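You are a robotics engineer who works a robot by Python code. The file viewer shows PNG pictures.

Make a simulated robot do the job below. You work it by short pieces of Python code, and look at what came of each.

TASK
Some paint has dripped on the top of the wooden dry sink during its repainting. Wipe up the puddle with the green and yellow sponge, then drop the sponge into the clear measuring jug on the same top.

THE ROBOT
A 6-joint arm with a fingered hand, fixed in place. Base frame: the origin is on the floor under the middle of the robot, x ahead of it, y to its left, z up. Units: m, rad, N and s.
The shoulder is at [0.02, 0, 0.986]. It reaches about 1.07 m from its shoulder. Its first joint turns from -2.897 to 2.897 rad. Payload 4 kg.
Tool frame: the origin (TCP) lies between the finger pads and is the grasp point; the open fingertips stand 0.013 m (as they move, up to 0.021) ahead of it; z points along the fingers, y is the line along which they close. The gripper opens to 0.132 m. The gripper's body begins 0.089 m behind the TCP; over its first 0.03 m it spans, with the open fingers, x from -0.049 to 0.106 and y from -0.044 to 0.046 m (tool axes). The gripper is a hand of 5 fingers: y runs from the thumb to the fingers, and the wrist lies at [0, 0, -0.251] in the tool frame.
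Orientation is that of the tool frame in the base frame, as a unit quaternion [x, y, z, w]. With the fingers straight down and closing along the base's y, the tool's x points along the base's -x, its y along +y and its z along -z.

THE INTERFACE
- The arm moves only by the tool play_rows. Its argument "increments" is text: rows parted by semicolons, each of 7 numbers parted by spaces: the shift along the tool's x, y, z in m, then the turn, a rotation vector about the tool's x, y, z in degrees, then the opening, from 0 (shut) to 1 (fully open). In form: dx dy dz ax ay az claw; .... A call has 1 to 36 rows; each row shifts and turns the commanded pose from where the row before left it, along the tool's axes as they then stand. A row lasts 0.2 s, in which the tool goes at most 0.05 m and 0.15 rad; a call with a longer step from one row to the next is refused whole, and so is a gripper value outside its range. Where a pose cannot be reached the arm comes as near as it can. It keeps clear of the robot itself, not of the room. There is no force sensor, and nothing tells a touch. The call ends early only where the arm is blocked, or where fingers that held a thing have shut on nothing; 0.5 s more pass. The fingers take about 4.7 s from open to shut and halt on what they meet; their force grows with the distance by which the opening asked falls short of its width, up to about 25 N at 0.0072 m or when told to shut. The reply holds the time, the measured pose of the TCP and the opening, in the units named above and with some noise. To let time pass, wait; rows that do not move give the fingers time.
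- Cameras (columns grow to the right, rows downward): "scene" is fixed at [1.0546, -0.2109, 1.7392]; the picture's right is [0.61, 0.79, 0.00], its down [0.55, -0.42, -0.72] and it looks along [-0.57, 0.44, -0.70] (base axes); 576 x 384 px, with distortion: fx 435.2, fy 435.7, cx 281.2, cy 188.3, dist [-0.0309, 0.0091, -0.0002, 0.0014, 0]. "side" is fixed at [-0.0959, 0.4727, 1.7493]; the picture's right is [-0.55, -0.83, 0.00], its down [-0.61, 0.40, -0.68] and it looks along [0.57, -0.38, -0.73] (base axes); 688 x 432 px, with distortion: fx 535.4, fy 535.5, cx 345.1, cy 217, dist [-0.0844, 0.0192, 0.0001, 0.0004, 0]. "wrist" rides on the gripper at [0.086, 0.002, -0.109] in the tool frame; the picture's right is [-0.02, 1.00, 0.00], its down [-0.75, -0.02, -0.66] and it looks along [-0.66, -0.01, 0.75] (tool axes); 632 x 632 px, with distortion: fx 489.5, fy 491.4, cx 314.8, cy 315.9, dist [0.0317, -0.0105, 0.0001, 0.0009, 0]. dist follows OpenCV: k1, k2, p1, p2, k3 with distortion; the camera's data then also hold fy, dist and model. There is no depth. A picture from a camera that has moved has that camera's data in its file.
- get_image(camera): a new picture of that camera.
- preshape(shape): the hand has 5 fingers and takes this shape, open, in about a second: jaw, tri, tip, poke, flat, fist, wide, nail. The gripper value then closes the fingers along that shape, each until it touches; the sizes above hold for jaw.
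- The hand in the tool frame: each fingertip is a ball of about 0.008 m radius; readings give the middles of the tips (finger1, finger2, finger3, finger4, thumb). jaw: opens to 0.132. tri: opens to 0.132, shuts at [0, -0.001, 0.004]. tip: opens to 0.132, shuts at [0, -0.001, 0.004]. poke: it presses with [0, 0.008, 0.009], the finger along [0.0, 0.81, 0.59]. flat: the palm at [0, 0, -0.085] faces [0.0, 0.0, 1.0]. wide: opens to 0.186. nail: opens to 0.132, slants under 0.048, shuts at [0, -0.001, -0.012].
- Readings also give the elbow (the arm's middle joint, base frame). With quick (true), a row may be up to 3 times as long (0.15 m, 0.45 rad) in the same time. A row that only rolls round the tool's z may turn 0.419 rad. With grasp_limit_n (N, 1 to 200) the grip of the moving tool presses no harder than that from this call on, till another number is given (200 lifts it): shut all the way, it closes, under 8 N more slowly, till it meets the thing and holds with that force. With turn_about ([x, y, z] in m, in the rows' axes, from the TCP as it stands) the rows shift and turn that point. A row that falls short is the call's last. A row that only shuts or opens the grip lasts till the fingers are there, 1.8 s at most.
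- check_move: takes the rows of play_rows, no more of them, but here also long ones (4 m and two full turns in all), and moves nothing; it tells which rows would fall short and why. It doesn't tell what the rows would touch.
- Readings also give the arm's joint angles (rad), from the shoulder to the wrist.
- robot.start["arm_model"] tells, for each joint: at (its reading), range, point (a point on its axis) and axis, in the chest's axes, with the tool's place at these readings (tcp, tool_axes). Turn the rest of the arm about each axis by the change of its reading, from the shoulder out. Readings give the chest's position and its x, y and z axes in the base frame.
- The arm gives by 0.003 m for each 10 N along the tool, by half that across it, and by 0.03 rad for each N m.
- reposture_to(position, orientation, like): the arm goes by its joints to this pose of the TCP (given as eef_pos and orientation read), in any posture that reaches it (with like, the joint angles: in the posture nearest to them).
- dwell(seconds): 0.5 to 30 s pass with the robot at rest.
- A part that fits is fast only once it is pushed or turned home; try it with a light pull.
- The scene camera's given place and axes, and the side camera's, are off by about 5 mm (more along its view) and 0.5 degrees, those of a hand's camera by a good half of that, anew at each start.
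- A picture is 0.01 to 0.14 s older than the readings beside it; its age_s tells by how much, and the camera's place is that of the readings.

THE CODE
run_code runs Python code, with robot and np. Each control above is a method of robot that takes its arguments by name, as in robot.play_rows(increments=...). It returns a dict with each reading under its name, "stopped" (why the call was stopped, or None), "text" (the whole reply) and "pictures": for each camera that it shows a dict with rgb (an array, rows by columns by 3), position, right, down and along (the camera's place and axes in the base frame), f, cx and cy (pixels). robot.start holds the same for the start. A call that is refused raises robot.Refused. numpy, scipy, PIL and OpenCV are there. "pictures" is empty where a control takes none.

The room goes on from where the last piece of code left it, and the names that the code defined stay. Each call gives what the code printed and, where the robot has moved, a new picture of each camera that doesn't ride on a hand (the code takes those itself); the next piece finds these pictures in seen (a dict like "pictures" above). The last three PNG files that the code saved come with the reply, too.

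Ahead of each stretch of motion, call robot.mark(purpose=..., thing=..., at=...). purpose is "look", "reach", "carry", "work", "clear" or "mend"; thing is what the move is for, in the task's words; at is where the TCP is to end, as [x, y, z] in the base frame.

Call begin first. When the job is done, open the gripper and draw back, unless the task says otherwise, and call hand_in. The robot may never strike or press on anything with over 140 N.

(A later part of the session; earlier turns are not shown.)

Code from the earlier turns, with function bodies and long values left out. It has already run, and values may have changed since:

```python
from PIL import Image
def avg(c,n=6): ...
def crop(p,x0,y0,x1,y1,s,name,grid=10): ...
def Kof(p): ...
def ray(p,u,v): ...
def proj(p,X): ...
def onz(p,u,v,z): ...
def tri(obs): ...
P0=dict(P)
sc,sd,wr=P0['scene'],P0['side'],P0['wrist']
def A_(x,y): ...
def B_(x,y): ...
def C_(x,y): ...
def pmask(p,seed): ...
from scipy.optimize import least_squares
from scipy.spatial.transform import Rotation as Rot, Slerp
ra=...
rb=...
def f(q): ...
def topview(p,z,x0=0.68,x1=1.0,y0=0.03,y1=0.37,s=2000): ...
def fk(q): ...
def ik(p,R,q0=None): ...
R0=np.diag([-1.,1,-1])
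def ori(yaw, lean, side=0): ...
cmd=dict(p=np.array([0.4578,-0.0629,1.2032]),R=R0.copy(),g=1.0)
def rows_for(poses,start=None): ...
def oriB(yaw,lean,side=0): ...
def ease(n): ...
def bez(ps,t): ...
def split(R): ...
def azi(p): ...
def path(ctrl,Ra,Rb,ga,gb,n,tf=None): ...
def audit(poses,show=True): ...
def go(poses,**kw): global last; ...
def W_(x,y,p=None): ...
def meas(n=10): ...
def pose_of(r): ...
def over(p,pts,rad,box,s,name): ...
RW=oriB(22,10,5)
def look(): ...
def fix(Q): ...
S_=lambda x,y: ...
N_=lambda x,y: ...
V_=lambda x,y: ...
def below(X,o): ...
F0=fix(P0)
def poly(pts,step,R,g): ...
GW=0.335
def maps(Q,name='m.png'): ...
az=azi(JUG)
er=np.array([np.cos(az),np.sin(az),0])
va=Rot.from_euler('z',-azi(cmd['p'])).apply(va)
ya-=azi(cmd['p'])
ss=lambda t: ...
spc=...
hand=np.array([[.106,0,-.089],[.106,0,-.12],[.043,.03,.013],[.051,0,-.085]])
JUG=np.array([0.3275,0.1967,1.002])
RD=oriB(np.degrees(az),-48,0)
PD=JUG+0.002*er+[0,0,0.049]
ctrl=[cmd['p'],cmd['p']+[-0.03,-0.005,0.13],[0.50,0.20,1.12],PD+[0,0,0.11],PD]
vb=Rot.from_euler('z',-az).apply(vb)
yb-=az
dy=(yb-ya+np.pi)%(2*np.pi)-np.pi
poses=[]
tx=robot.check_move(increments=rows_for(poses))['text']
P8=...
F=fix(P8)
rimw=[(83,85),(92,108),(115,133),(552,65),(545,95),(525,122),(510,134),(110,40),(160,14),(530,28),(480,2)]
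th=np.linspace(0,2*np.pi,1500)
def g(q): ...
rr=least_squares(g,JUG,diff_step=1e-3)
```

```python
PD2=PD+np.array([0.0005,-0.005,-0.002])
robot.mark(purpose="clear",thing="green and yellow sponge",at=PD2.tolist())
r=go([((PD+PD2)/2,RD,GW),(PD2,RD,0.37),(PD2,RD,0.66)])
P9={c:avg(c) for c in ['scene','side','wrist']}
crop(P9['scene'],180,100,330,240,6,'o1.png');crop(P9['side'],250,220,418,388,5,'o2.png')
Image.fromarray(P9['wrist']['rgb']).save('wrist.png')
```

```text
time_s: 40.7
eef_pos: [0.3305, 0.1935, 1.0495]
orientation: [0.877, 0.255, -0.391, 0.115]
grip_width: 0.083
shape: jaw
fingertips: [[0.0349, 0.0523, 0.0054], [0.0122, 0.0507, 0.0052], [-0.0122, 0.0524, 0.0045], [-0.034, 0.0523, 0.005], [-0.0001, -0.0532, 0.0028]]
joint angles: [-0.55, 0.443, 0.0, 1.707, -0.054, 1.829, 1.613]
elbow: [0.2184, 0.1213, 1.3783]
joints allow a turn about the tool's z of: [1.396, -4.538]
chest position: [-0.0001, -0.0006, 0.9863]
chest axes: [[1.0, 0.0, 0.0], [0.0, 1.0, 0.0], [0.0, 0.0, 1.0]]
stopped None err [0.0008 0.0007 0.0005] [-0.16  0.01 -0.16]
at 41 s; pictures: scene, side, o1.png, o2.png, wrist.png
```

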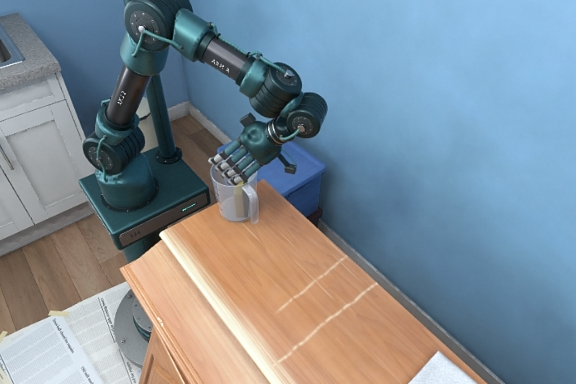

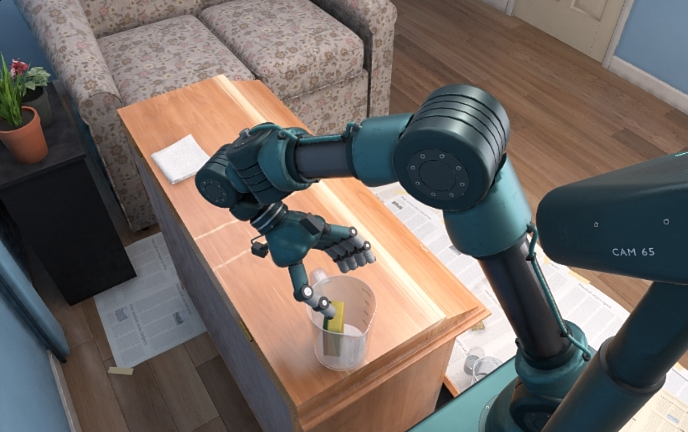

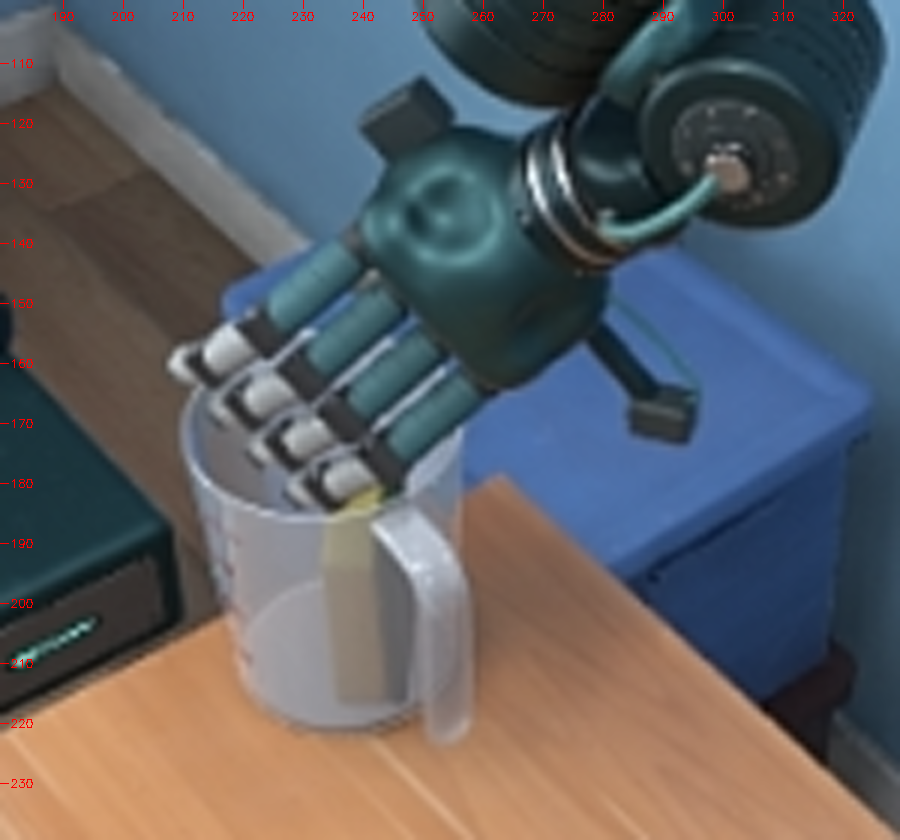

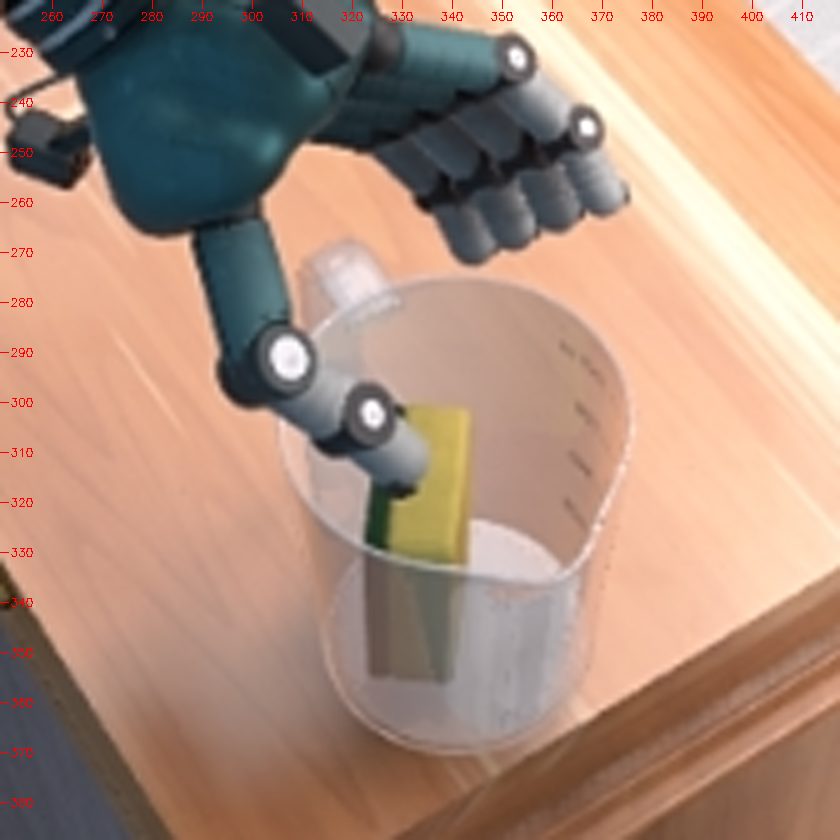

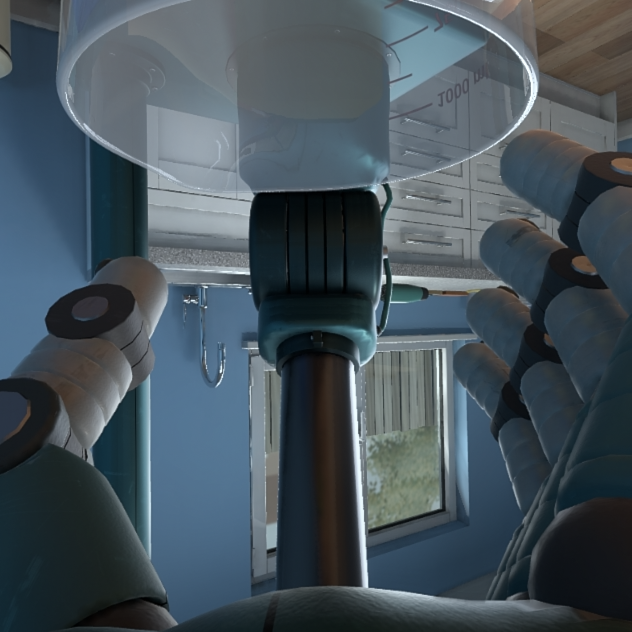

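```python
PE=PD2+0.05*er+[0,0,0.14]; RE=oriB(np.degrees(azi(PE)),-28,0)
poses=path([cmd['p'],cmd['p']+0.012*er+[0,0,0.07],PE],RD,RE,0.66,1.0,10)
tx=robot.check_move(increments=rows_for(poses))['text']; print(tx)
if tx.startswith('every row'):
    robot.mark(purpose="clear",thing="clear measuring jug",at=PE.tolist())
    r=go(poses)
    PZ={c:avg(c) for c in ['scene','side']}
    crop(PZ['scene'],180,130,480,384,4,'o1.png',20);crop(PZ['side'],130,110,430,390,4,'o2.png',20)
    d=np.abs(PZ['scene']['rgb'].astype(int)-P0['scene']['rgb'])*5
    crop({'rgb':np.clip(d,0,255).astype(np.uint8)},180,130,480,384,4,'d.png',20)
```

```text
every row is in reach
fingertips at the last pose, as now bent (base frame): [[0.425, 0.19, 1.168], [0.407, 0.18, 1.179], [0.39, 0.168, 1.19], [0.373, 0.157, 1.201], [0.344, 0.263, 1.186]]
time_s: 43.2
eef_pos: [0.3729, 0.2206, 1.1883]
orientation: [0.932, 0.268, -0.235, 0.068]
grip_width: 0.1251
shape: jaw
fingertips: [[0.0352, 0.0723, 0.0045], [0.0123, 0.0724, 0.0047], [-0.0131, 0.072, 0.0044], [-0.0349, 0.0736, 0.0051], [-0.0001, -0.0735, 0.0035]]
joint angles: [-0.557, 0.305, 0.0, 1.37, -0.002, 1.96, 1.571]
elbow: [0.1662, 0.0922, 1.4074]
joints allow a turn about the tool's z of: [1.396, -4.538]
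chest position: [-0.0001, -0.0006, 0.9863]
chest axes: [[1.0, 0.0, 0.0], [0.0, 1.0, 0.0], [0.0, 0.0, 1.0]]
stopped None err [ 0.0011  0.0008 -0.0007] [-0.21  0.24  0.1 ]
at 43 s; pictures: scene, side, o1.png, o2.png, d.png
```

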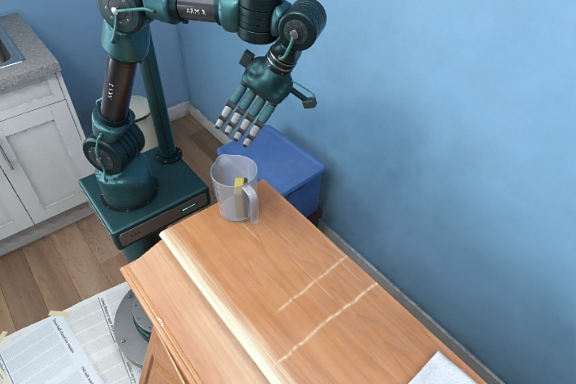

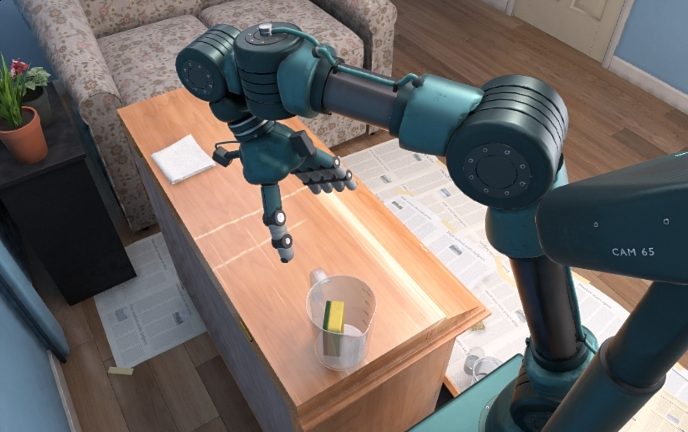

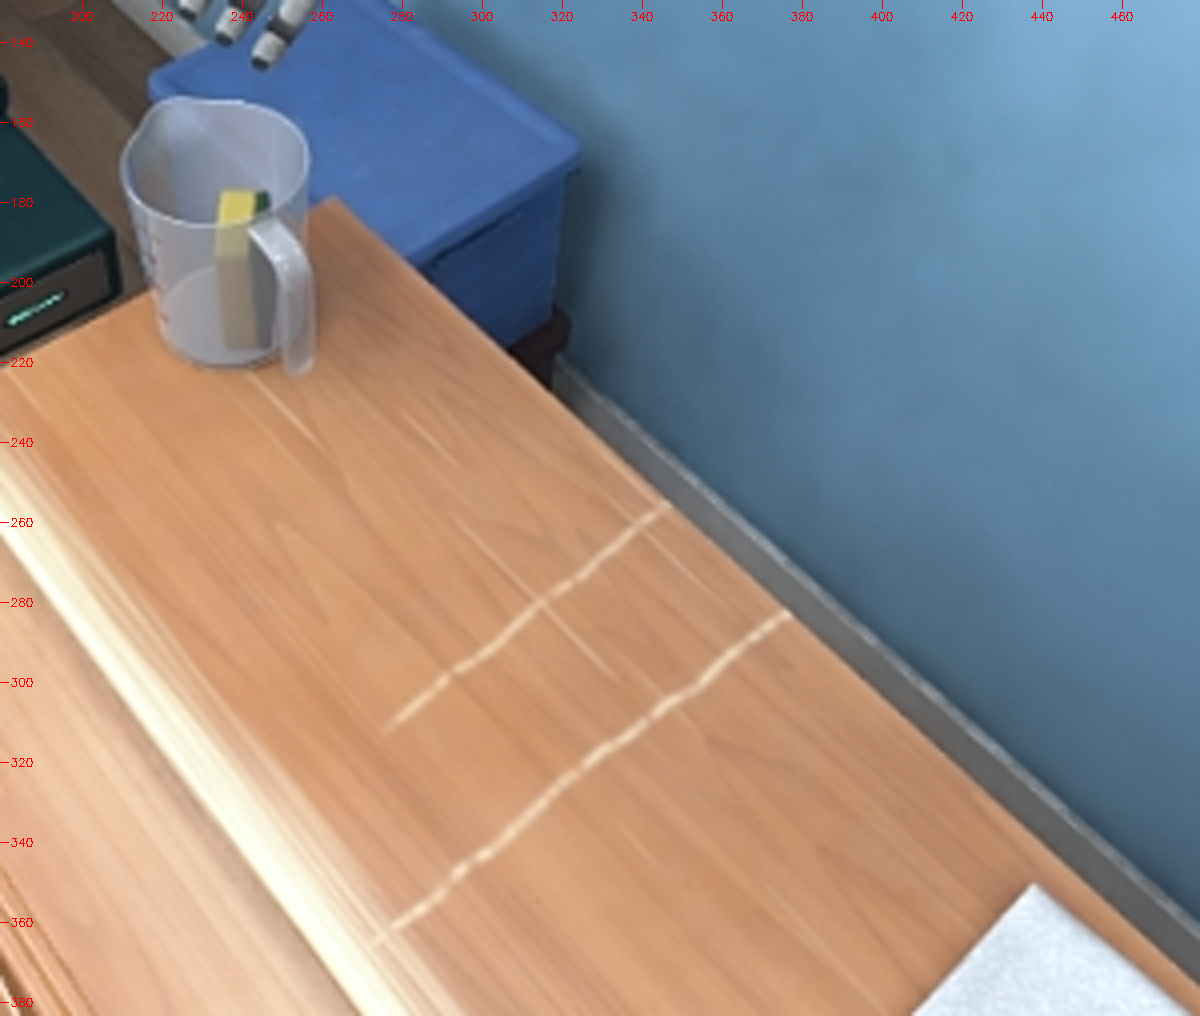

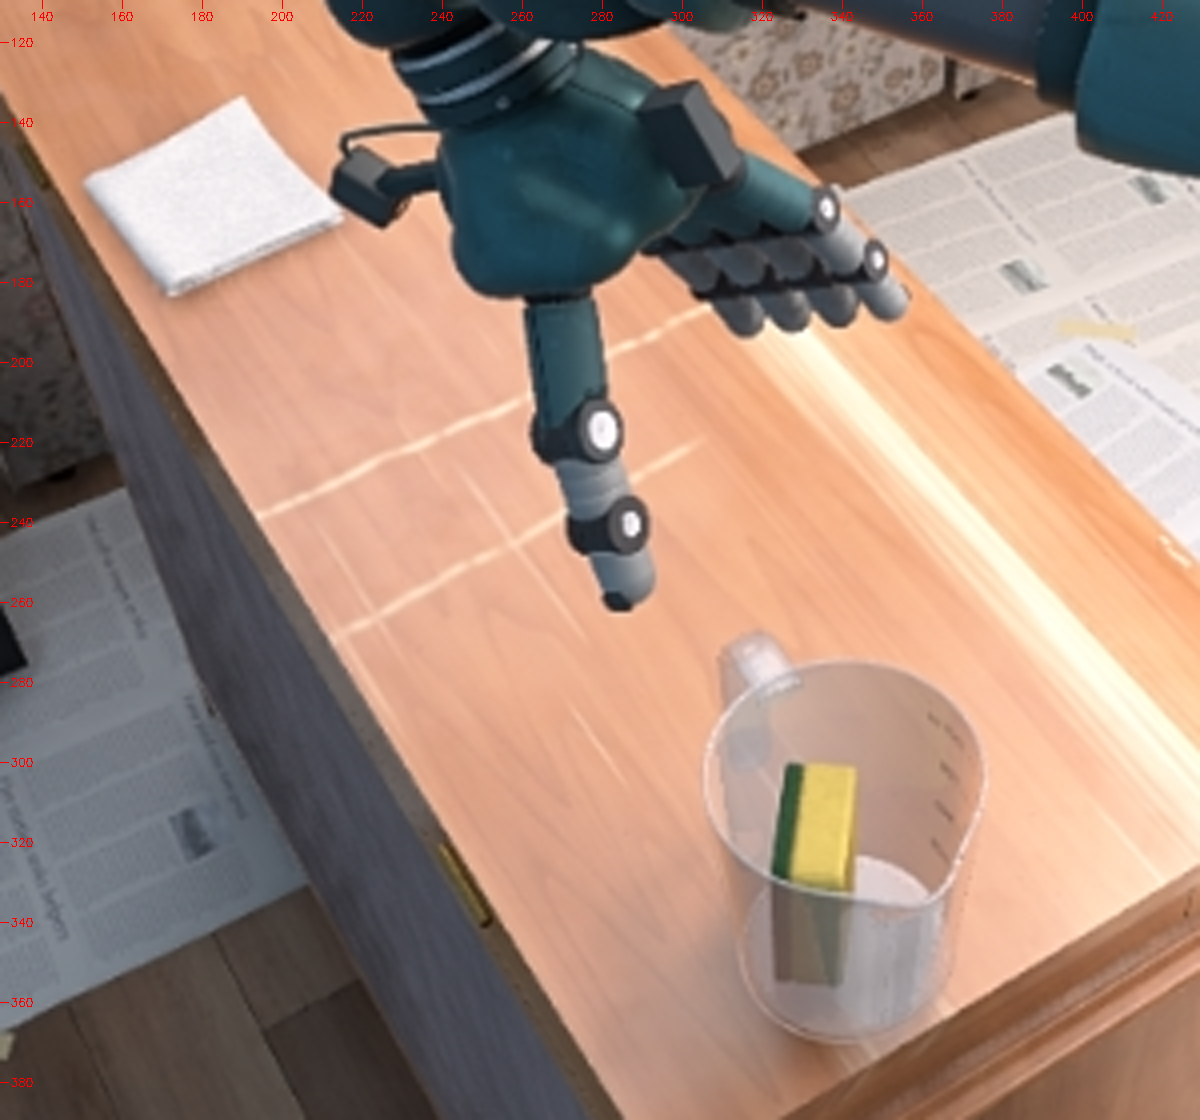

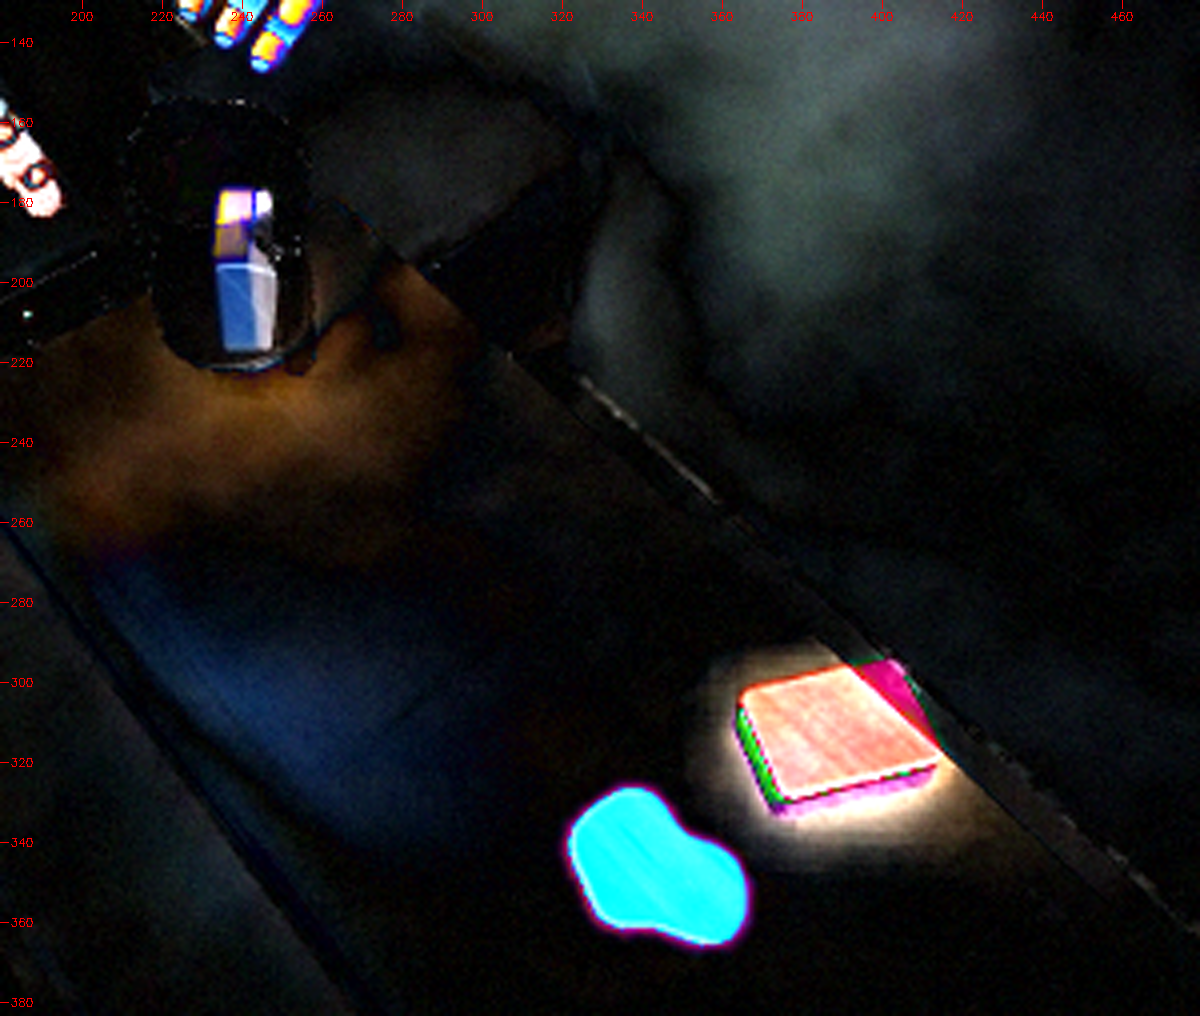

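Request:
hand_in()

```text
Handed in.
```

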